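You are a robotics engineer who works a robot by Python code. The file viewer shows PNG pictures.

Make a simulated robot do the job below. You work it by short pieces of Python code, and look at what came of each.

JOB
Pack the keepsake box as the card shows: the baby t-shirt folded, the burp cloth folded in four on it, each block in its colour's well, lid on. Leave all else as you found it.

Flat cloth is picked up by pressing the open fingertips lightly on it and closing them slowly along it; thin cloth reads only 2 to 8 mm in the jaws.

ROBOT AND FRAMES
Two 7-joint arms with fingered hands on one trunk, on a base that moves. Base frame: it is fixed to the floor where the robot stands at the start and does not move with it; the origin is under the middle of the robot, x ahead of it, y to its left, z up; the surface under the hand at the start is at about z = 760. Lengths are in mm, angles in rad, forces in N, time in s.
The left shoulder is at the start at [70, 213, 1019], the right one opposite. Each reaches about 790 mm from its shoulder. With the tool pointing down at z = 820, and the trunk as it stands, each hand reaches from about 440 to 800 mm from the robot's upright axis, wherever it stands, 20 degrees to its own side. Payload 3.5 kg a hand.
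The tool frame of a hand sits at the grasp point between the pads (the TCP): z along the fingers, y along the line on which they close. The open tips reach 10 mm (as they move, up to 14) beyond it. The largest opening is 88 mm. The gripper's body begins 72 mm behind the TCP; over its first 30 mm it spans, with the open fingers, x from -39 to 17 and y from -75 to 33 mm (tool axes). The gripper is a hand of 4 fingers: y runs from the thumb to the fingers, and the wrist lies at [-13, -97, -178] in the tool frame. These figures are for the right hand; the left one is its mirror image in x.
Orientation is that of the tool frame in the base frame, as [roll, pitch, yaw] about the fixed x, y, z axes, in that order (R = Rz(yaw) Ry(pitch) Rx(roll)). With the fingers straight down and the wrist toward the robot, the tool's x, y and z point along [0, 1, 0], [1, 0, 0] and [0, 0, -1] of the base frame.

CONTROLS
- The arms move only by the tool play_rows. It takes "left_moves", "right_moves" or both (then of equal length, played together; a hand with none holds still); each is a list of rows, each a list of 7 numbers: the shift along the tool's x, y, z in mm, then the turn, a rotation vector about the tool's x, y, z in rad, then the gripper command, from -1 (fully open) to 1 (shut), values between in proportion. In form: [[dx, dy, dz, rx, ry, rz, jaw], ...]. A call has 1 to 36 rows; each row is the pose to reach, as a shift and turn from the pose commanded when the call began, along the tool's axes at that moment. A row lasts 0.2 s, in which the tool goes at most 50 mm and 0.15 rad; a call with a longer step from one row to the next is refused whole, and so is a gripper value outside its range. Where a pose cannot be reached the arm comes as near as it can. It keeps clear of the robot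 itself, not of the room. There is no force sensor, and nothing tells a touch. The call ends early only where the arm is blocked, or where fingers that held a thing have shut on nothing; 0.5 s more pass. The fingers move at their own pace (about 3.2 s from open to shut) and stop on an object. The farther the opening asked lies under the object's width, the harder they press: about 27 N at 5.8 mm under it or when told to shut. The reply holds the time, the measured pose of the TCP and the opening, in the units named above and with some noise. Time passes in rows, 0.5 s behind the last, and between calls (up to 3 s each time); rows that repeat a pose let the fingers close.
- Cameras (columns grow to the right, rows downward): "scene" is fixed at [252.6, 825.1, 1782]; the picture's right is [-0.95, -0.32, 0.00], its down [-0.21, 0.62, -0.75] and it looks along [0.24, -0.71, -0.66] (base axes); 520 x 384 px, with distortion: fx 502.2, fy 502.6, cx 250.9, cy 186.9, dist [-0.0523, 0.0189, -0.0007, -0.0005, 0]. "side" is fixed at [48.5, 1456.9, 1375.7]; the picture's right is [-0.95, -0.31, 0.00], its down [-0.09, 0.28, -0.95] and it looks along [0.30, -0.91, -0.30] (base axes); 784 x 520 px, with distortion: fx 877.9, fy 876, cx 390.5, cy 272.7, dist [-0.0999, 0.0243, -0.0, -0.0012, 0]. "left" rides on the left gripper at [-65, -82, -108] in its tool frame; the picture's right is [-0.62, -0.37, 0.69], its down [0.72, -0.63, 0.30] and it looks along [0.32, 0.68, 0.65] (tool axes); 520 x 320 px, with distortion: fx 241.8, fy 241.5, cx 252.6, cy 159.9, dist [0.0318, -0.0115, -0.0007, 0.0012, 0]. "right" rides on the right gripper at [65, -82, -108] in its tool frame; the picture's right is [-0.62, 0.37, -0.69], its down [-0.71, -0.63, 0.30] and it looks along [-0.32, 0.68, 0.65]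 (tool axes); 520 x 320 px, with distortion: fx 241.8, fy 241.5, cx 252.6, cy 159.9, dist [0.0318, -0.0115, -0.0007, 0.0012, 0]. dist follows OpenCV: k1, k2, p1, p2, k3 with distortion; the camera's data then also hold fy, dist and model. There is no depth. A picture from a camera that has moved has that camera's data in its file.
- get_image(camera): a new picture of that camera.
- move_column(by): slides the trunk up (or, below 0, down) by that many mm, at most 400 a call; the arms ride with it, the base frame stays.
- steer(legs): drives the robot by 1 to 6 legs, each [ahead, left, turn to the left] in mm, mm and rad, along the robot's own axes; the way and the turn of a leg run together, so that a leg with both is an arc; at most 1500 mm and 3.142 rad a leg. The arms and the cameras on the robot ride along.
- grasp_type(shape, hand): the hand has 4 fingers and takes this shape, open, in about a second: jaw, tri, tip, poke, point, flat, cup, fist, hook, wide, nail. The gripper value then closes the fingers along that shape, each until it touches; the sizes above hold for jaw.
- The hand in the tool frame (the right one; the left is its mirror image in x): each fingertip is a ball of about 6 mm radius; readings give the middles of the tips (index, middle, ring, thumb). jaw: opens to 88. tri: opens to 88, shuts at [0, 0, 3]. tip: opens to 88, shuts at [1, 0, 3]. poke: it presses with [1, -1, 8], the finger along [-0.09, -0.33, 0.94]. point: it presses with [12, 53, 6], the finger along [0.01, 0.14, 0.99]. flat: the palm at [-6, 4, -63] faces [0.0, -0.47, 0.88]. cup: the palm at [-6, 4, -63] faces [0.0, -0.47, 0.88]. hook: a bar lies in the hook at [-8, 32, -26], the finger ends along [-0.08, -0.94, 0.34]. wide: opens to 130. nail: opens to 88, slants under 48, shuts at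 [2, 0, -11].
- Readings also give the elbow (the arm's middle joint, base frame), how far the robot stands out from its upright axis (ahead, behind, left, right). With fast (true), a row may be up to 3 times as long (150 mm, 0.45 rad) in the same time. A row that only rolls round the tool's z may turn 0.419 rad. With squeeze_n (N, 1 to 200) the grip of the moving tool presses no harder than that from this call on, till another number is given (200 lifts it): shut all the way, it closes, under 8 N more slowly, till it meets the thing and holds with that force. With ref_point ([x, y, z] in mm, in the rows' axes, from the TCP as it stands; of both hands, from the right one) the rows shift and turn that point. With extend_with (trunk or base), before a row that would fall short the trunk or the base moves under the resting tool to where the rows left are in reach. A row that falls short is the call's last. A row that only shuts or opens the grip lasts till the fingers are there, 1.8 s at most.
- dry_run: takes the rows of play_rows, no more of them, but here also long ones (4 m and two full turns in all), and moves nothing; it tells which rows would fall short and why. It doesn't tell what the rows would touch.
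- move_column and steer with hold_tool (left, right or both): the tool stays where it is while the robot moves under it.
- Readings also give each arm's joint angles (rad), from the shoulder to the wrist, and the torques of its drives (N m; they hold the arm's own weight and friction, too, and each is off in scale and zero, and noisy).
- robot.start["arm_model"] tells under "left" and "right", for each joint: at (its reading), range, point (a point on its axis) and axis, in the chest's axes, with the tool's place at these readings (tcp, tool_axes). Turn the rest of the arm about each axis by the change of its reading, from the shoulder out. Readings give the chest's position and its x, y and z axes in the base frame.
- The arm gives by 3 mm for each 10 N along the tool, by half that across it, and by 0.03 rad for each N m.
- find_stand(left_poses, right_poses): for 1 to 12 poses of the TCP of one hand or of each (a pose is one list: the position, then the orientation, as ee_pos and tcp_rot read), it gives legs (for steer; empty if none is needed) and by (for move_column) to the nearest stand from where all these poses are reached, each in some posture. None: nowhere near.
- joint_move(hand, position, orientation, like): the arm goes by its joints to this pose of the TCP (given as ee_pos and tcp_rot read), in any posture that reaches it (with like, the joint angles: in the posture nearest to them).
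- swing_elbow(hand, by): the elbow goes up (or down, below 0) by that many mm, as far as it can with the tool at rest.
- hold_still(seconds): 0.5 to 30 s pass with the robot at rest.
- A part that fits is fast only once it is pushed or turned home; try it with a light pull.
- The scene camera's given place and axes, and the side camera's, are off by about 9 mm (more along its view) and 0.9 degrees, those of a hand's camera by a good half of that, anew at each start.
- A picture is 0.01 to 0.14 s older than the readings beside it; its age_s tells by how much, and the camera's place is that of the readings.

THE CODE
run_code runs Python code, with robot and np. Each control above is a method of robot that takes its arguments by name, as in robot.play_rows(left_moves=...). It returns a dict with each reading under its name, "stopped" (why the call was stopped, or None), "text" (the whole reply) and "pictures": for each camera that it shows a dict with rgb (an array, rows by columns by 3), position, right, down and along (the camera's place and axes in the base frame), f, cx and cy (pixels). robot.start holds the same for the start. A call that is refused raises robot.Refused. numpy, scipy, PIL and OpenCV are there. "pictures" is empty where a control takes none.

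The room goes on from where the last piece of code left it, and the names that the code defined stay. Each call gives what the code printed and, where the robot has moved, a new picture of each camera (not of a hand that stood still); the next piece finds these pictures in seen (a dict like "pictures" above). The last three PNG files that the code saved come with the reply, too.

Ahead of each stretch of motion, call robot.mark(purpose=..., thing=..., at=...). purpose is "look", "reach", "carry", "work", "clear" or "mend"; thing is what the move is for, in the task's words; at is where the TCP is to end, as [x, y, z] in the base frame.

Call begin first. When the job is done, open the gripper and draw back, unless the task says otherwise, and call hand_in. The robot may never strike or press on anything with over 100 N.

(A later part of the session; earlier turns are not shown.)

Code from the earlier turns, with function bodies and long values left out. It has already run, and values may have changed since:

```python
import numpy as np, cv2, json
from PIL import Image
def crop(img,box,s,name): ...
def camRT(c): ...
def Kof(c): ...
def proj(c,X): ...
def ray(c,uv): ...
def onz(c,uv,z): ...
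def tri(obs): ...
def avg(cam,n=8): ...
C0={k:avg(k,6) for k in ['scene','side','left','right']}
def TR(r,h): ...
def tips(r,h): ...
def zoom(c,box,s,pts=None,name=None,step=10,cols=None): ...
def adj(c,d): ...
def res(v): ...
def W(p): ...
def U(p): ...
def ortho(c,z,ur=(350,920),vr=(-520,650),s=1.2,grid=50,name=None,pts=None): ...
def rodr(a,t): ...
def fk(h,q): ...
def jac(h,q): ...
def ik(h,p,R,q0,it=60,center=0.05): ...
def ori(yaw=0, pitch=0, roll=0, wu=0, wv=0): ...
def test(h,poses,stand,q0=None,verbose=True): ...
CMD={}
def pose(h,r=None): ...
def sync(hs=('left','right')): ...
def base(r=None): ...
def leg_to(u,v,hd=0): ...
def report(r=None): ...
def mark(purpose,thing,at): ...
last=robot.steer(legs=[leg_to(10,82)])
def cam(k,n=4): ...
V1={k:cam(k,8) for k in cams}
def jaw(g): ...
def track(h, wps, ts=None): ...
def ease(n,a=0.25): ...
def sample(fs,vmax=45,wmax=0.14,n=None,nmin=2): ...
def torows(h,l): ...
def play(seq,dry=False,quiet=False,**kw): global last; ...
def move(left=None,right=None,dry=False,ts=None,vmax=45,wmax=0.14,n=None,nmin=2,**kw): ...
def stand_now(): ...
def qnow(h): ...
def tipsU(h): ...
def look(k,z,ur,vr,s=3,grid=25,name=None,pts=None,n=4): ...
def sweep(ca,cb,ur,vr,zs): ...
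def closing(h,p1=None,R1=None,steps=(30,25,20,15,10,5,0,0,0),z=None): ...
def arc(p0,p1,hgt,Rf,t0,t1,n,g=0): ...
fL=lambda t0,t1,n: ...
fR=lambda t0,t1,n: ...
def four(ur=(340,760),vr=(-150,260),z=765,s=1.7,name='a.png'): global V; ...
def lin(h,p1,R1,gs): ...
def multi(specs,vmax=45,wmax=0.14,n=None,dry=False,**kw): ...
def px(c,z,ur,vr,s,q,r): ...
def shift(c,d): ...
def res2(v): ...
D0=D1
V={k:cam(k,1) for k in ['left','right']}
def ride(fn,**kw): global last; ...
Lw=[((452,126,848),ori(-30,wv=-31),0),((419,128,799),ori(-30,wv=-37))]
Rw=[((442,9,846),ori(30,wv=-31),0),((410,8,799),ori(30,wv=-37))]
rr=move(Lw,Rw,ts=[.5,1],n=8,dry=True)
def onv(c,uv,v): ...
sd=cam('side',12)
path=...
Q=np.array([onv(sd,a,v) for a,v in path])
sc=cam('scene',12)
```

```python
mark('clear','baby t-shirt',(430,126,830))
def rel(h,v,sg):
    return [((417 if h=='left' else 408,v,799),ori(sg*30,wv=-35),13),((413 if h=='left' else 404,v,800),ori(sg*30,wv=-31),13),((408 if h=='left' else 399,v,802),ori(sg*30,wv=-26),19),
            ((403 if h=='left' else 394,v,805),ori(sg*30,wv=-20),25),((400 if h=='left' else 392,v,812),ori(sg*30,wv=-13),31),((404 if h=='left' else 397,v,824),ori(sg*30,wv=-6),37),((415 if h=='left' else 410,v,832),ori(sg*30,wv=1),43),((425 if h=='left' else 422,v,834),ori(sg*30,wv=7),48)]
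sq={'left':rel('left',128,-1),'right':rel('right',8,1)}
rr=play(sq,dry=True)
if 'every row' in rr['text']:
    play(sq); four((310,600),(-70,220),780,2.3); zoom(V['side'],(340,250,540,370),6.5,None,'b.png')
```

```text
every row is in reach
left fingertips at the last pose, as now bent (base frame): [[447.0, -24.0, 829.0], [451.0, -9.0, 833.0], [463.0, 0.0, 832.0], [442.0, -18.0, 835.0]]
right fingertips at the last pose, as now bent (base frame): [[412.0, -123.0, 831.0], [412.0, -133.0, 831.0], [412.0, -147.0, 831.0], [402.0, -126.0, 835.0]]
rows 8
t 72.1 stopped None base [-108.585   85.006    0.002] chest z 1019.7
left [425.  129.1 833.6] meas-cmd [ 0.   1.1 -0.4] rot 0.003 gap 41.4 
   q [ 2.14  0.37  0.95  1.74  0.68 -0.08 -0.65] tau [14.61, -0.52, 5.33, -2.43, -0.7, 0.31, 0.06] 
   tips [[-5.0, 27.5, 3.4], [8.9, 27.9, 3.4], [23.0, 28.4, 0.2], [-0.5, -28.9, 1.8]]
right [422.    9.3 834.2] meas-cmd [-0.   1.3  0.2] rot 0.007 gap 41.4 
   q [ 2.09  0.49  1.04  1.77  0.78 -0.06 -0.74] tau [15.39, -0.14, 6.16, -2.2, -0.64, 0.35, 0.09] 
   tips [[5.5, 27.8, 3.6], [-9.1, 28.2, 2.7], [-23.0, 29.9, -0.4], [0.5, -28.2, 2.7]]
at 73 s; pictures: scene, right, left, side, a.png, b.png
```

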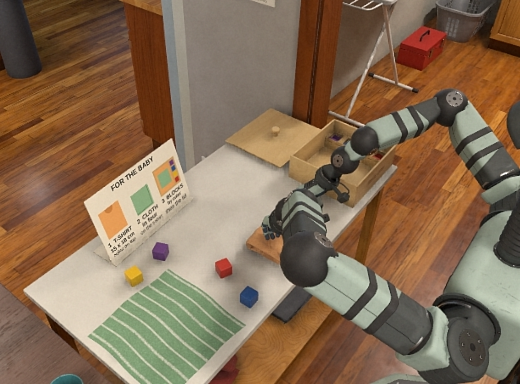

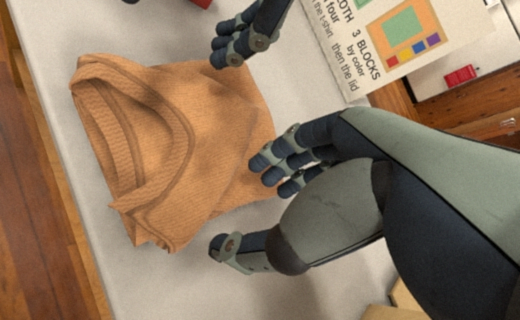

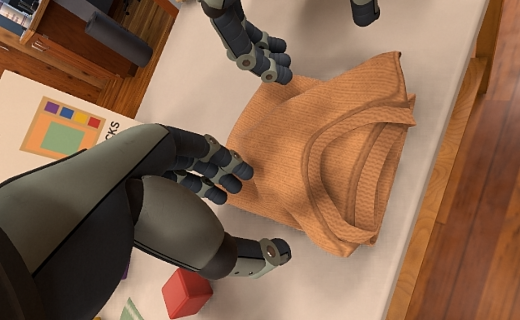

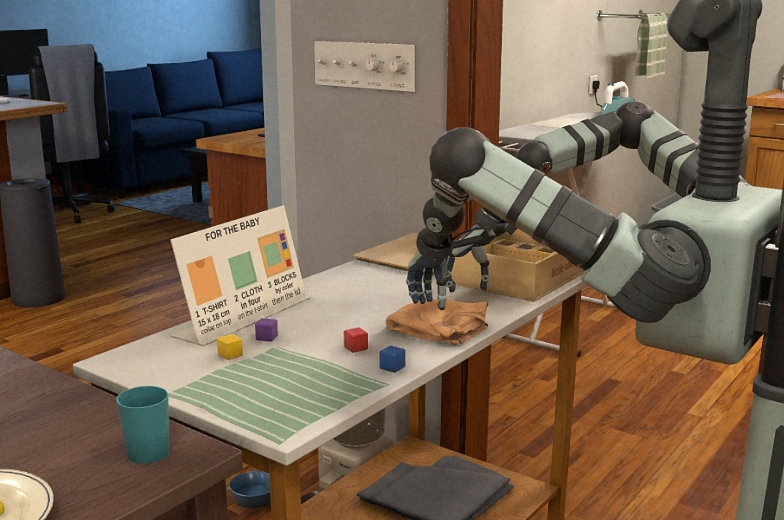

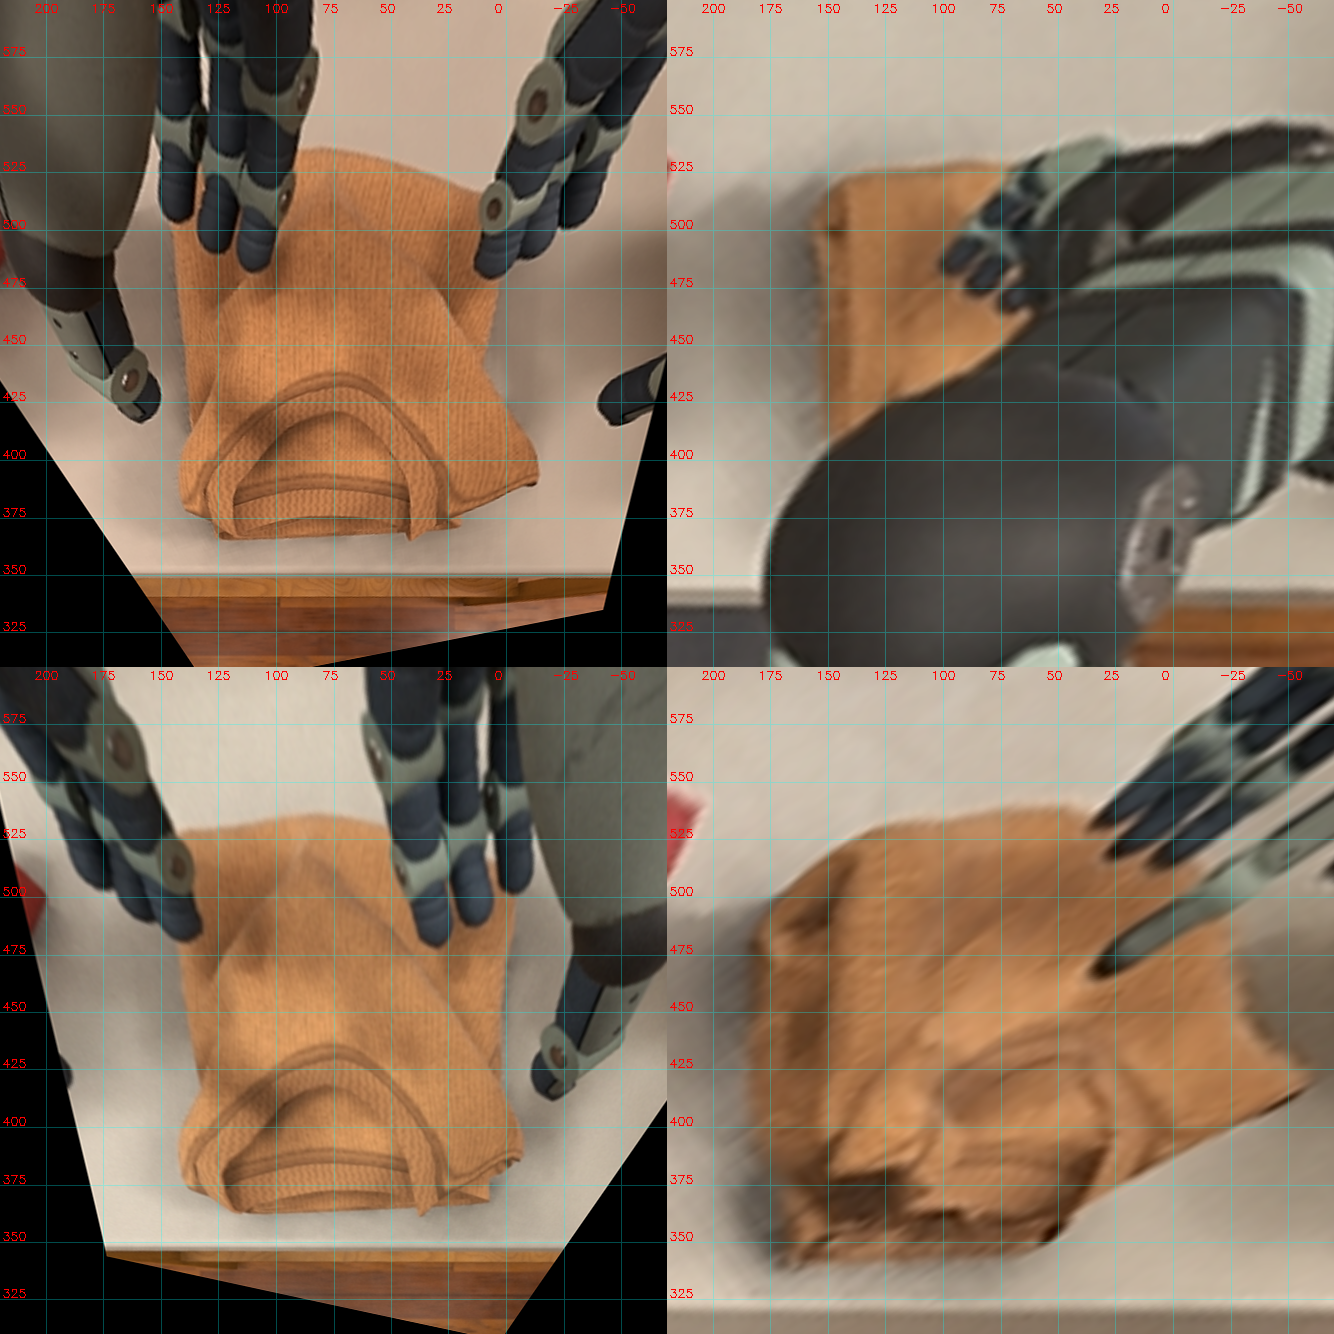

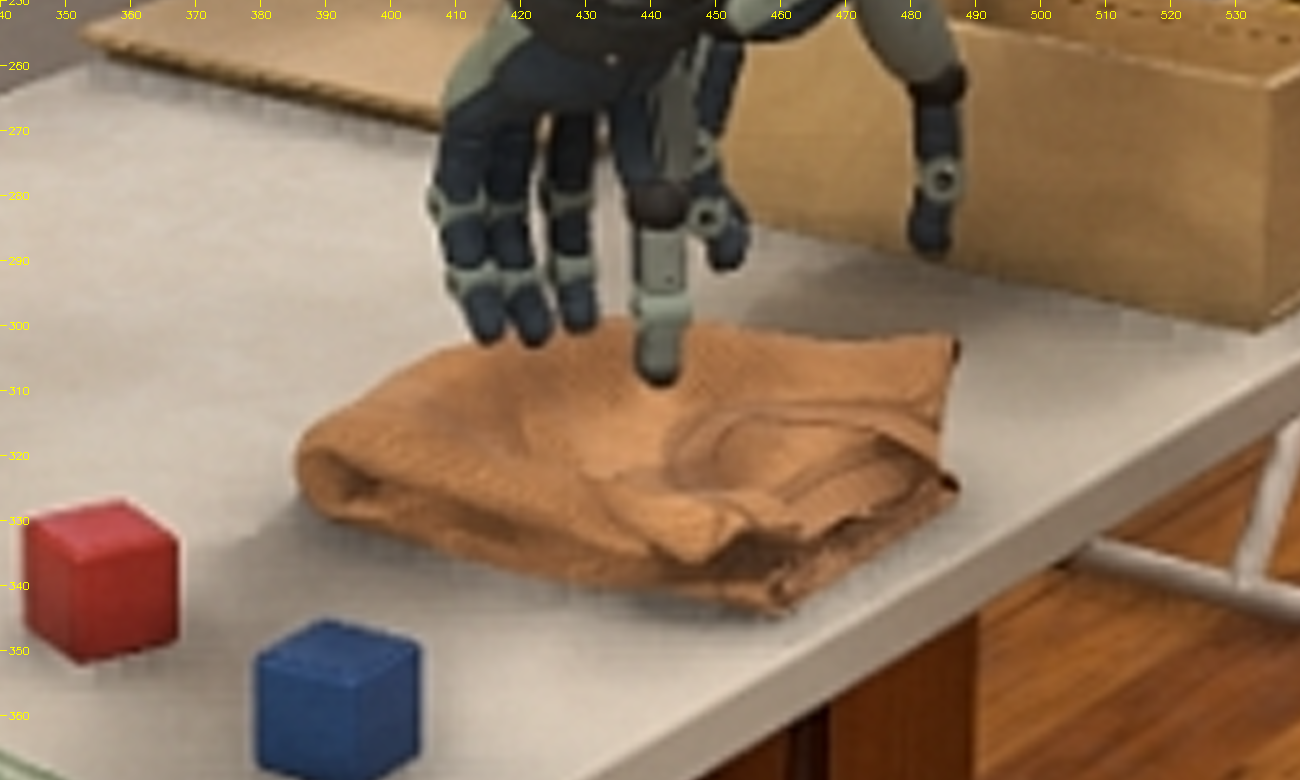

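```python
mark('reach','baby t-shirt',(518,120,812))
Lw=[((518,120,814),ori(-28,wv=15),40)];Rw=[((513,19,814),ori(28,wv=15),40)]
rr=move(Lw,Rw,dry=True,nmin=5)
if 'every row' in rr['text']:
    move(Lw,Rw,nmin=5)
    a=look('left',776,(440,600),(10,170),4,pts=tipsU('left'));b=look('right',776,(440,600),(-30,130),4,pts=tipsU('right'))
    Image.fromarray(np.hstack([a,b])).save('a.png')
    zoom(cam('side'),(340,200,540,370),6,None,'b.png')
```

```text
every row is in reach
left fingertips at the last pose, as now bent (base frame): [[545.0, -76.0, 805.0], [555.0, -66.0, 804.0], [566.0, -56.0, 805.0], [509.0, -28.0, 819.0]]
right fingertips at the last pose, as now bent (base frame): [[520.0, -134.0, 804.0], [522.0, -148.0, 803.0], [525.0, -162.0, 804.0], [463.0, -149.0, 818.0]]
rows 5
t 74.5 stopped None base [-108.585   85.006    0.002] chest z 1018.4
left [518.2 120.7 814.9] meas-cmd [0.2 0.7 0.9] rot 0.005 gap 40.2 
   q [ 1.94  0.07  0.84  1.    0.66 -0.54 -0.8 ] tau [16.41, -0.3, 3.47, -3.59, -0.76, 0.04, -0.11] 
   tips [[-5.2, 26.1, 3.3], [9.1, 25.8, 4.4], [22.8, 27.1, 0.5], [0.5, -27.3, 3.0]]
right [513.1  20.5 814.6] meas-cmd [0.1 1.5 0.6] rot 0.006 gap 39.8 
   q [ 1.92  0.18  0.96  1.05  0.78 -0.47 -0.93] tau [17.58, -0.22, 4.43, -3.44, -0.64, 0.2, -0.02] 
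   tips [[5.2, 26.0, 2.3], [-9.1, 25.9, 2.0], [-23.4, 27.1, 0.4], [0.1, -25.5, 2.1]]
at 74 s; pictures: scene, right, left, side, a.png, b.png
```

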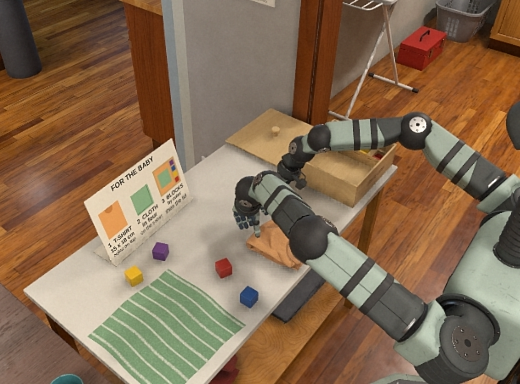

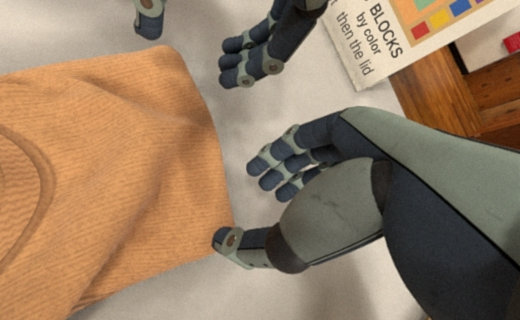

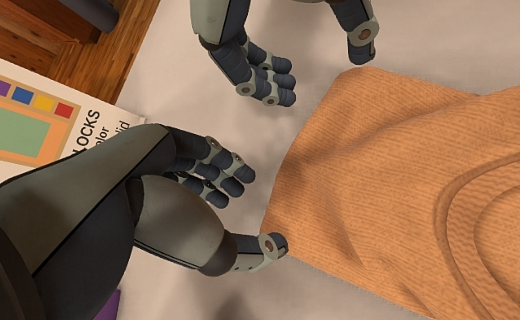

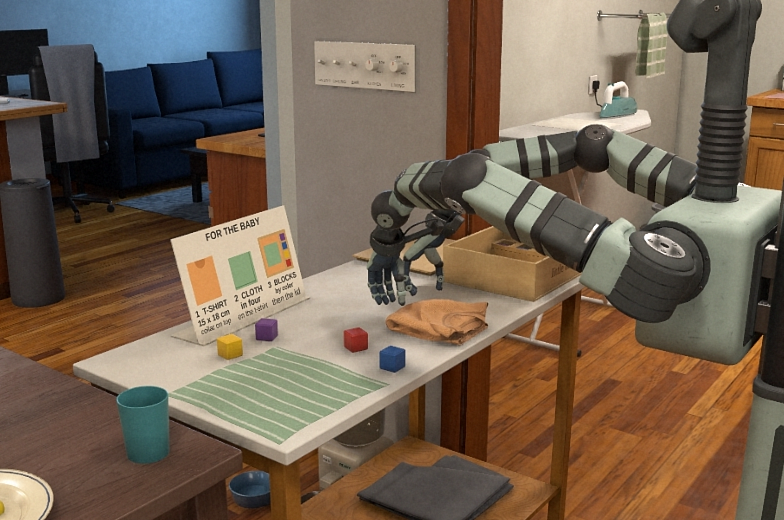

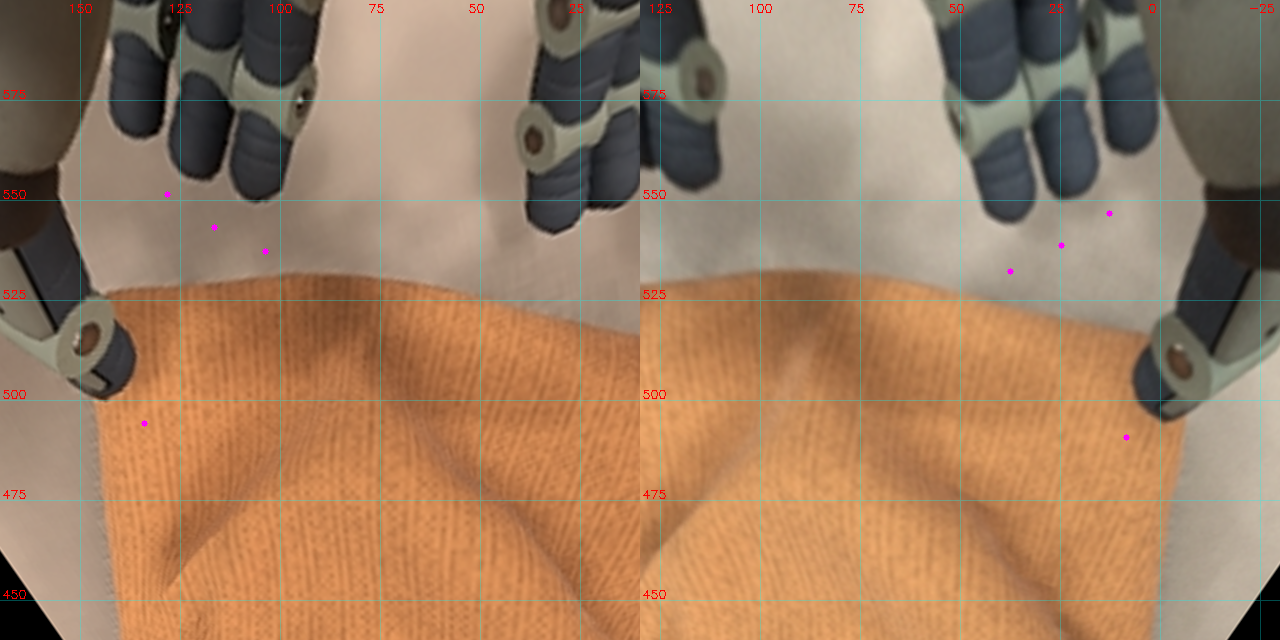

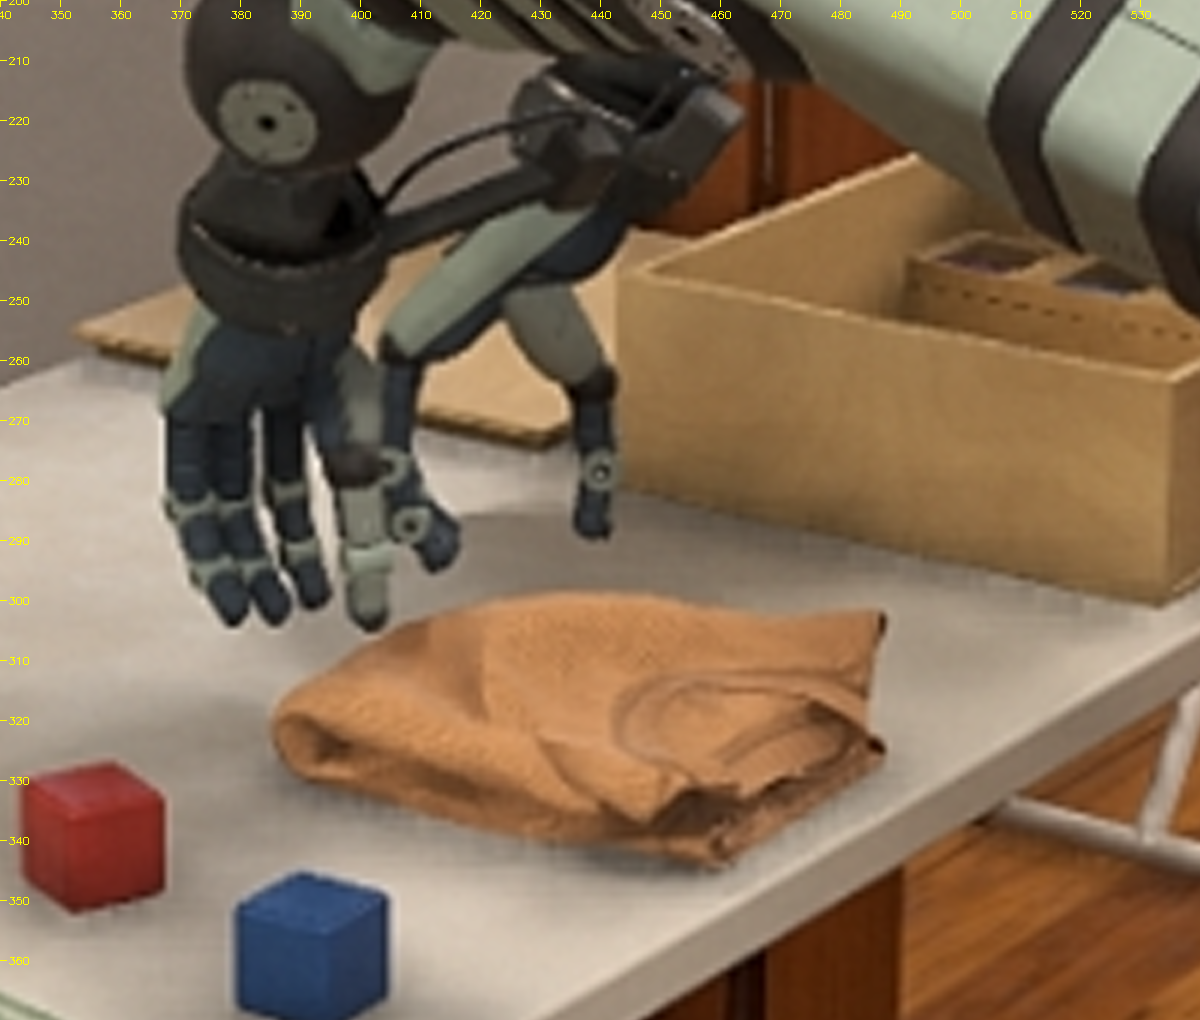

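```python
mark('reach','baby t-shirt',(518,119,773))
move([((518,118,773),None,40)],[((511,20,773.5),None,40)],n=5)
gs=(40,35,30,25,20,15,9,0,0,0)
play({'left':closing('left',(513,123,771),None,gs),'right':closing('right',(506,15,771.5),None,gs)})
V={k:cam(k,1) for k in ['left','right']}
Image.fromarray(np.hstack([zoom(V['left'],(200,20,400,300),3.4),zoom(V['right'],(120,20,320,300),3.4)])).save('a.png')
zoom(cam('side'),(340,230,540,370),6,None,'b.png')
```

```text
rows 5
t 75.9 stopped None base [-108.585   85.006    0.002] chest z 1018.5
left [519.  119.2 773.5] meas-cmd [1.  1.2 0.5] rot 0.006 gap 40.2 
   q [ 1.86  0.07  0.82  0.98  0.61 -0.48 -0.79] tau [16.91, -0.84, 3.48, -3.42, -0.73, 0.09, -0.01] 
   tips [[-5.2, 26.1, 3.3], [9.1, 25.8, 4.4], [22.8, 27.1, 0.5], [0.5, -27.3, 3.0]]
right [510.8  21.6 774. ] meas-cmd [-0.2  1.6  0.5] rot 0.005 gap 39.8 
   q [ 1.85  0.19  0.94  1.07  0.72 -0.4  -0.92] tau [17.37, 0.38, 4.6, -2.27, -0.37, 0.02, -0.02] 
   tips [[5.2, 26.0, 2.3], [-9.1, 25.9, 2.0], [-23.4, 27.1, 0.4], [0.1, -25.5, 2.1]]
rows 10
t 79.4 stopped None base [-108.585   85.006    0.002] chest z 1018.4
left [513.1 123.5 771.6] meas-cmd [0.1 0.5 0.6] rot 0.006 gap 7.6 
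   q [ 1.87  0.09  0.83  1.04  0.6  -0.46 -0.79] tau [15.95, -0.44, 3.04, -3.28, -0.33, 0.11, -0.13] 
   tips [[-5.6, 10.2, 3.3], [9.9, 10.1, 2.4], [23.8, 6.1, 0.3], [-2.0, -3.5, 1.1]]
right [505.5  17.  772.1] meas-cmd [-0.5  2.   0.6] rot 0.008 gap 8.7 
   q [ 1.86  0.21  0.95  1.11  0.71 -0.38 -0.92] tau [17.01, 0.5, 3.89, -3.0, -0.14, 0.24, -0.08] 
   tips [[2.1, 11.6, 2.6], [-9.1, 10.5, 3.2], [-22.1, 7.0, 1.0], [2.2, -1.9, 0.0]]
at 81 s; pictures: scene, right, left, side, a.png, b.png
```

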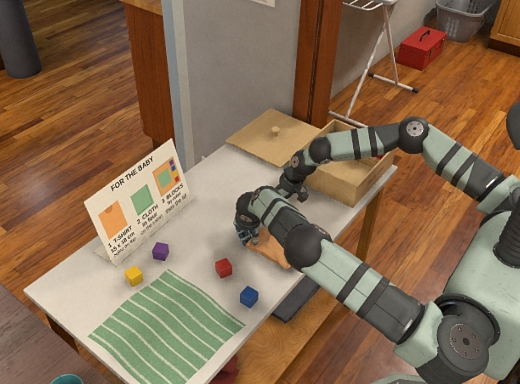

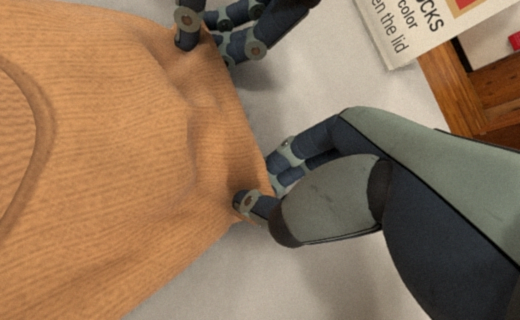

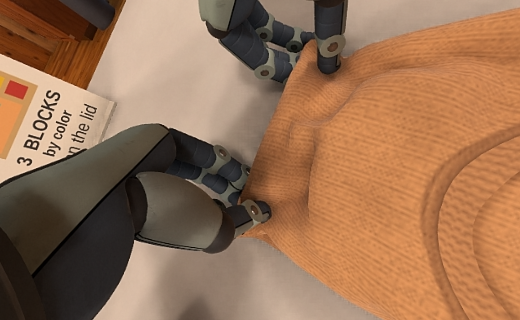

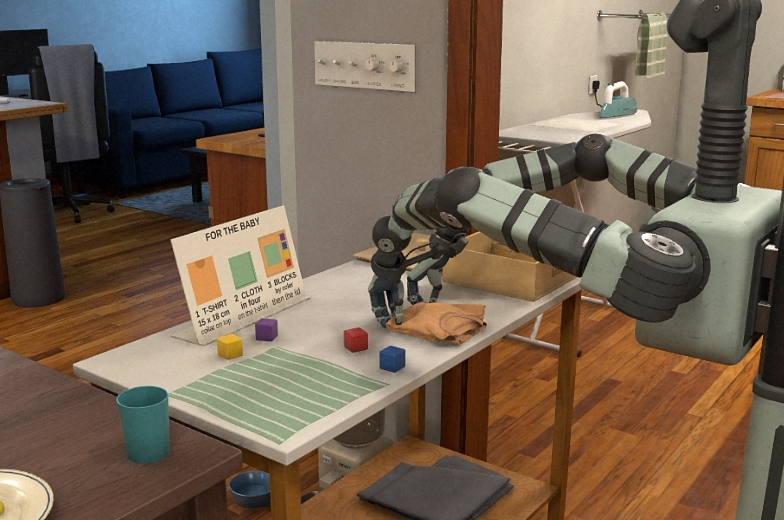

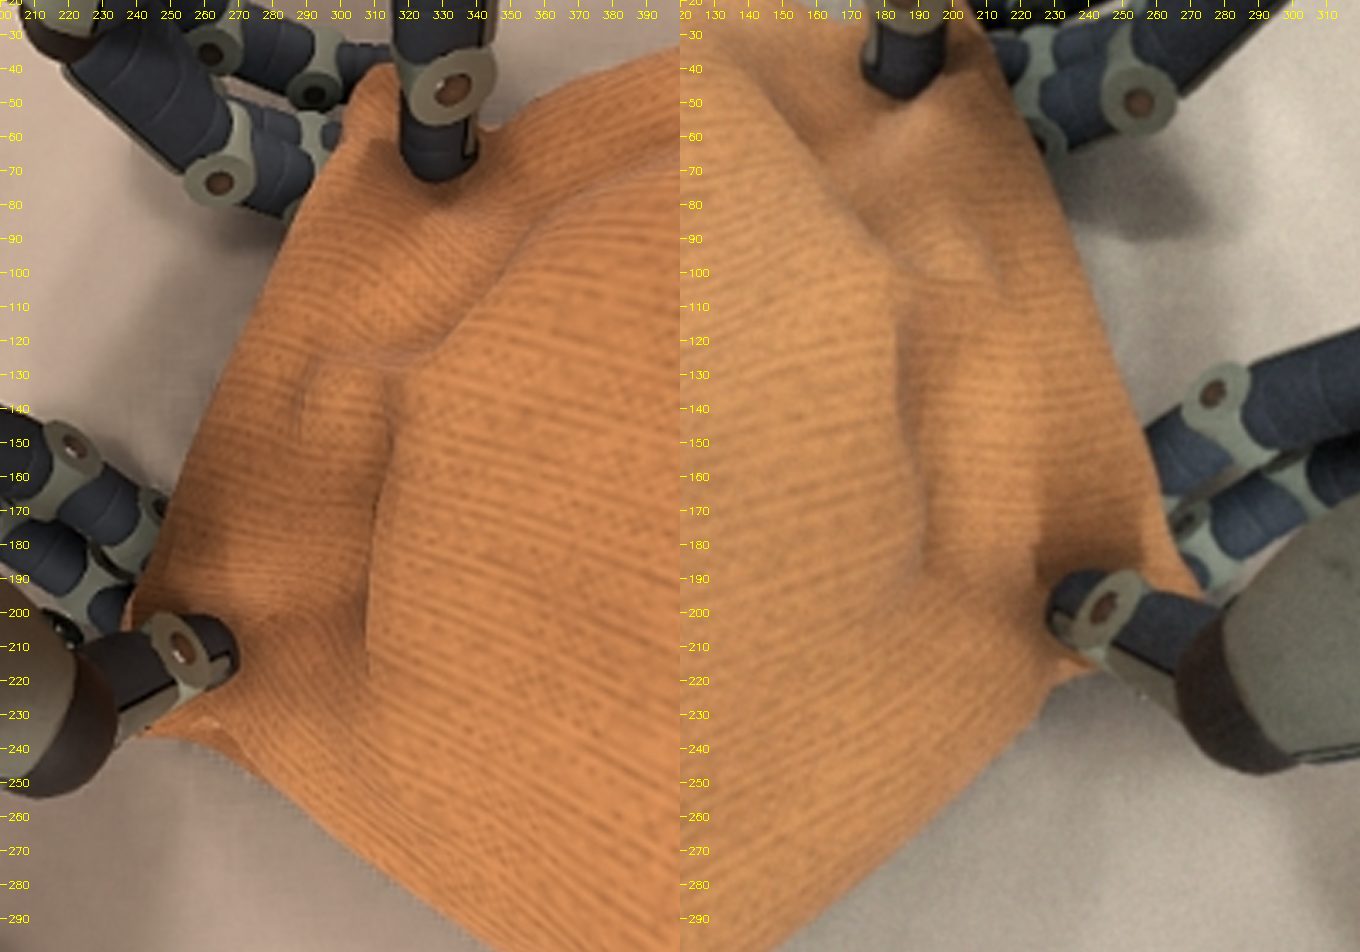

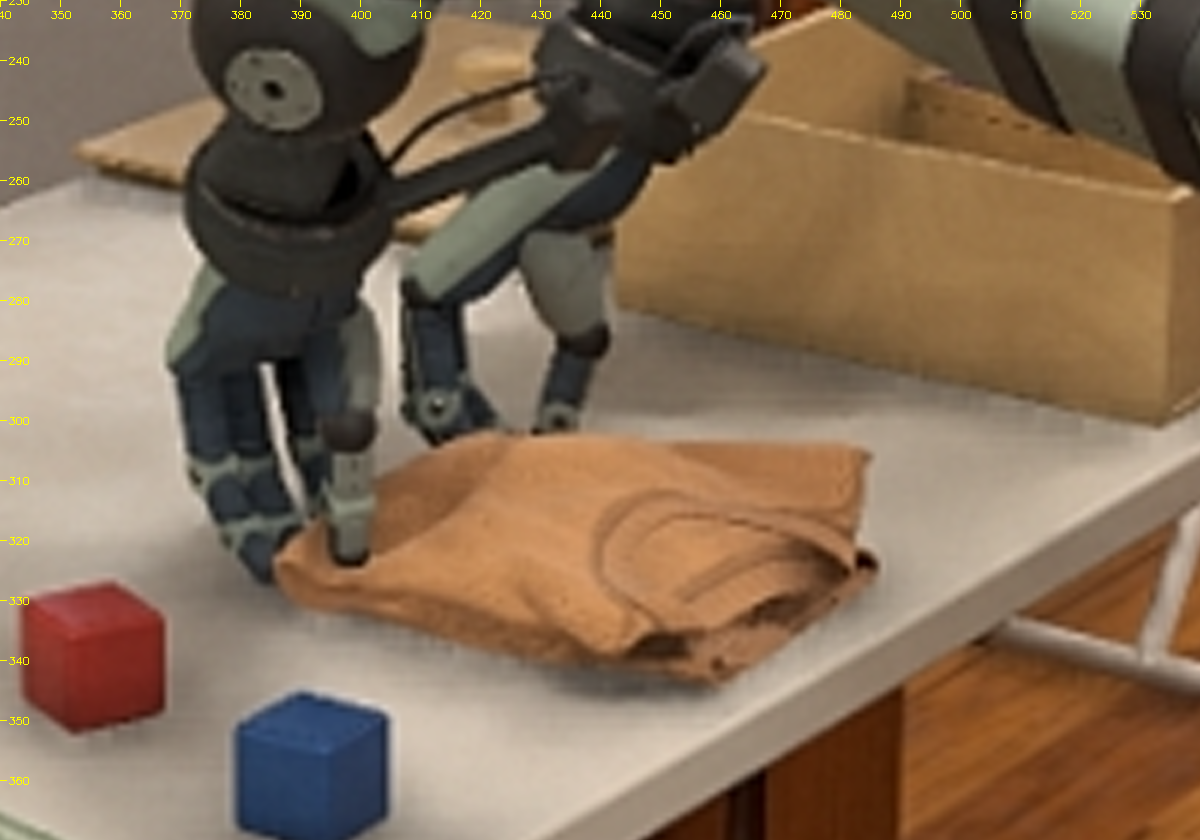

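```python
mark('carry','baby t-shirt',(445,124,1020))
Lw=[((503,124,820),ori(-28,wv=14),0),((465,124,905),ori(-28,wv=10)),((447,124,1020),ori(-28,wv=6))]
Rw=[((496,16,820),ori(28,wv=14),0),((460,16,905),ori(28,wv=10)),((443,16,1020),ori(28,wv=6))]
rr=move(Lw,Rw,dry=True,vmax=28)
if 'every row' in rr['text']:
    move(Lw,Rw,vmax=28)
    sd=cam('side');zoom(sd,(370,130,530,370),4.5,None,'b.png')
```

```text
every row is in reach
left fingertips at the last pose, as now bent (base frame): [[465.0, -35.0, 1017.0], [475.0, -24.0, 1016.0], [484.0, -11.0, 1019.0], [459.0, -22.0, 1020.0]]
right fingertips at the last pose, as now bent (base frame): [[438.0, -120.0, 1016.0], [438.0, -132.0, 1015.0], [435.0, -147.0, 1017.0], [424.0, -123.0, 1020.0]]
rows 12
t 83.7 stopped None base [-108.585   85.006    0.002] chest z 1019.6
left [ 446.4  126.  1020.2] meas-cmd [-0.6  2.   0.2] rot 0.007 gap 5.1 
   q [ 2.44  0.26  1.02  1.39  0.88 -0.56 -0.71] tau [13.5, -0.26, 3.76, -4.14, -0.27, 0.18, -0.08] 
   tips [[-7.2, 9.5, 2.8], [8.1, 9.8, 2.9], [22.2, 6.0, -0.7], [-2.0, -3.5, 1.1]]
right [ 444.1   17.5 1020.3] meas-cmd [1.1 1.5 0.3] rot 0.007 gap 7.4 
   q [ 2.38  0.35  1.14  1.4   1.03 -0.49 -0.82] tau [14.54, 0.76, 4.43, -3.93, -0.19, 0.35, -0.07] 
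   tips [[2.1, 13.4, 3.2], [-9.1, 10.5, 3.2], [-22.6, 5.8, 0.9], [2.2, -1.9, 0.0]]
at 84 s; pictures: scene, right, left, side, b.png
```

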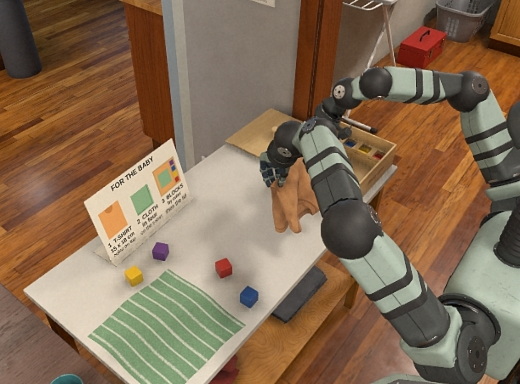

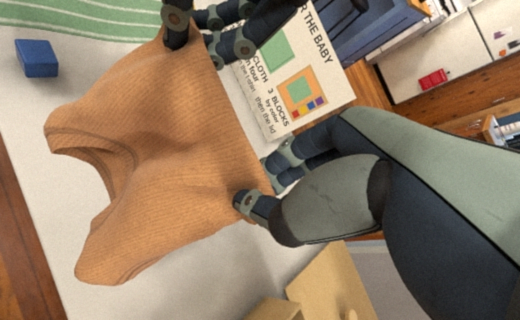

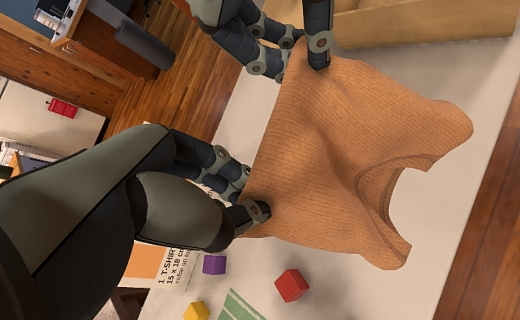

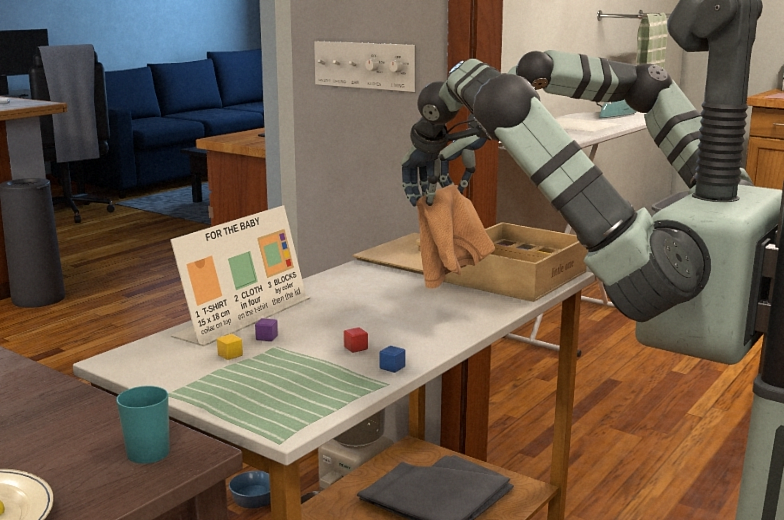

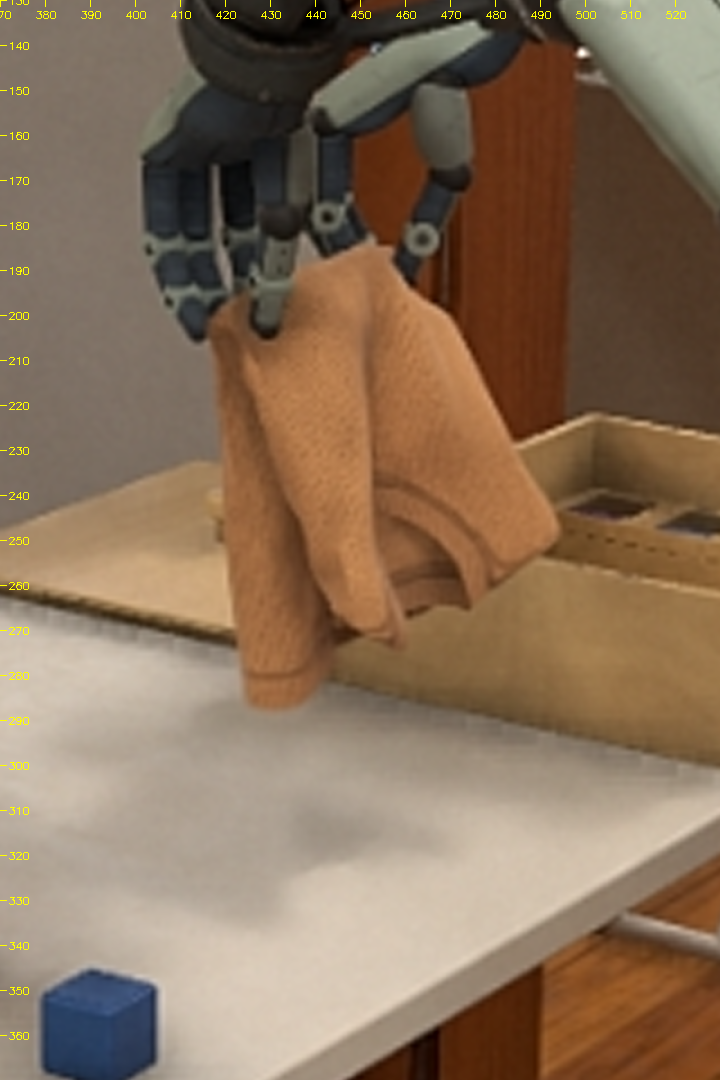

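```python
sc=cam('scene',8);L_=cam('left');Rr=cam('right')
print('hem',onv(sd,(431,287.5),122),onv(sd,(425,286),122),onv(sd,(439,286),122))
print('Lshoulder',U(tri([(sd,(458,271)),(L_,(403,268))])[0]),'Rshoulder',U(tri([(sd,(492,249)),(L_,(472,127))])[0]))
zoom(sc,(250,140,340,245),10,None,'a.png')
# box from the first averaged pictures
sc0=adj(C0['scene'],D0['scene']);sd0=adj(C0['side'],D0['side']);r1=adj(V1['right']['raw'],D0['right'])
for n,a,b in [('strip far-left top',(325.2,137),(491,242.5)),('purple NL',(336.3,140.8),(507,246)),('purple FR',(334,132.5),(506,238.7))]:
    X,e=tri([(sc0,a),(sd0,b)]);print(n,U(X).round(1),np.round(e,1))
Image.fromarray(np.hstack([ortho(sc0,796,(350,630),(-460,-160),2.3,25),ortho(r1,796,(350,630),(-460,-160),2.3,25)])).save('b.png')
```

```text
hem [434.285 122.    856.215] [447.727 122.    856.44 ] [416.701 122.    862.694]
Lshoulder [374.535 130.507 902.405] Rshoulder [367.285  15.534 917.617]
strip far-left top [ 591.7 -372.1  804.5] [0.3 0.3]
purple NL [ 554.7 -384.   799.3] [0.1 0.1]
purple FR [ 577.6 -412.5  807. ] [3.5 3.5]
at 85 s; pictures: a.png, b.png
```

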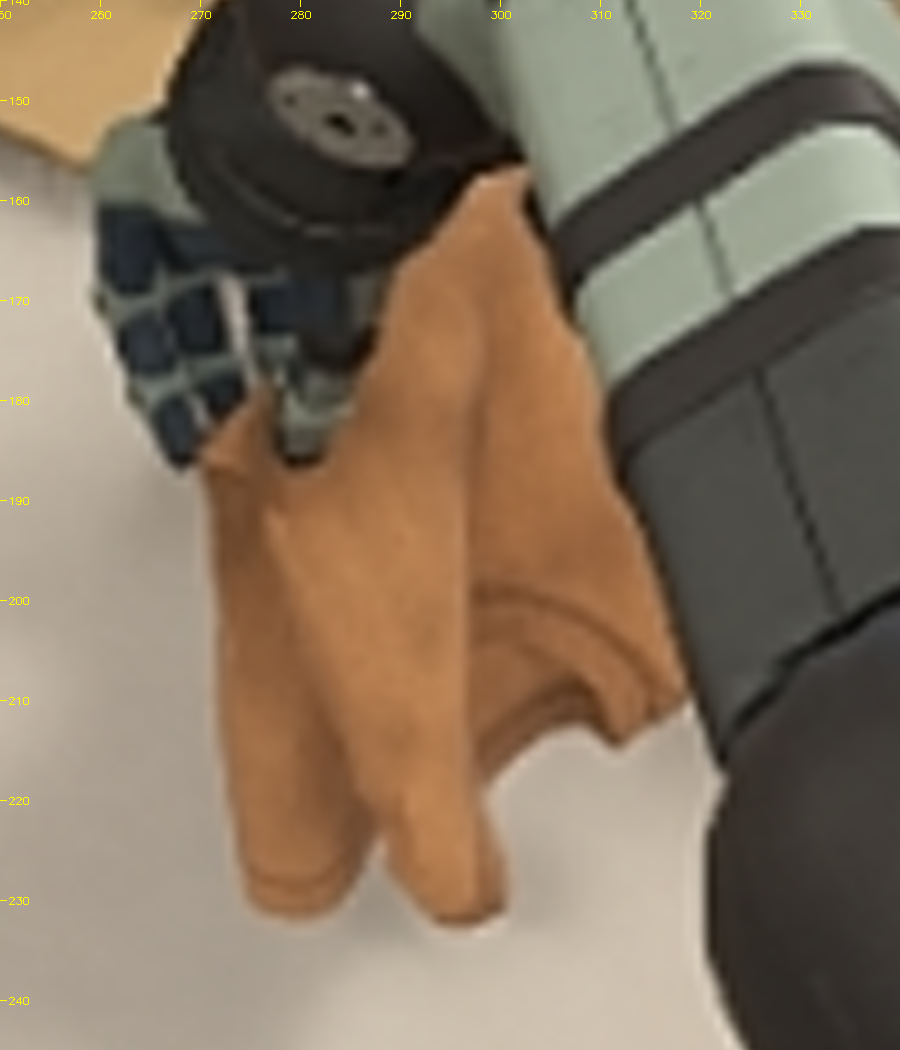

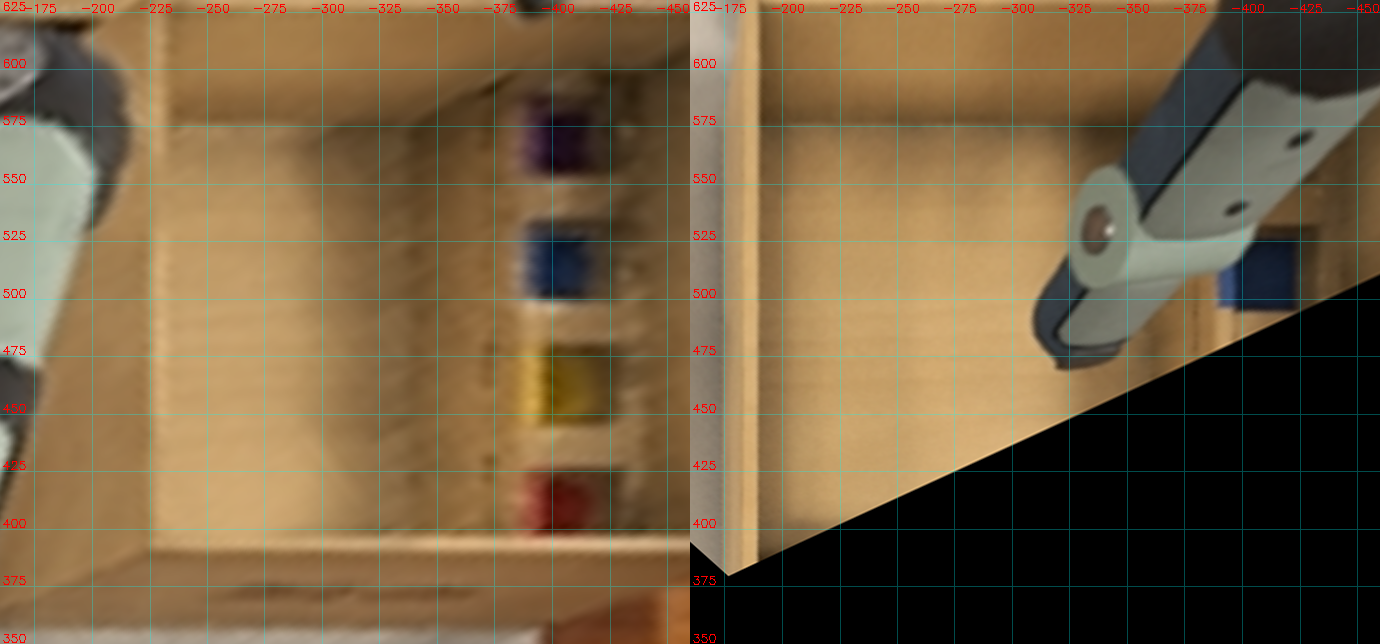

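```python
print('board foot',U(onz(sc0,(375,130),0)).round())
mark('carry','baby t-shirt',(447,-226,1020))
b=base(); ride(robot.steer,legs=[leg_to(b[0]+6,b[1]-350)])
sd=cam('side');zoom(sd,(430,110,620,320),5,None,'b.png')
Image.fromarray(np.hstack([look('left',839,(330,650),(-470,-140),2),look('right',839,(330,650),(-470,-140),2)])).save('a.png')
```

```text
board foot [  900. -1651.     0.]
t 87.0 stopped None base [ -99.376 -268.733    0.002] chest z 1019.6
left [ 452.2 -223.  1020.8] meas-cmd [-0.6  2.   0.2] rot 0.007 gap 5.1 
   q [ 2.44  0.26  1.02  1.4   0.88 -0.55 -0.71] tau [12.99, -0.44, 3.88, -3.89, -0.34, 0.22, -0.03] 
   tips [[-7.2, 9.5, 2.8], [8.1, 9.8, 2.9], [22.2, 6.0, -0.7], [-2.0, -3.5, 1.1]]
right [ 448.6 -331.4 1020.3] meas-cmd [1.1 1.5 0.3] rot 0.007 gap 7.4 
   q [ 2.38  0.35  1.14  1.4   1.03 -0.49 -0.82] tau [14.19, 0.75, 4.04, -3.58, -0.31, 0.45, -0.02] 
   tips [[2.1, 13.4, 3.2], [-9.1, 10.5, 3.2], [-22.6, 5.8, 0.9], [2.2, -1.9, 0.0]]
at 89 s; pictures: scene, right, left, side, b.png, a.png
```

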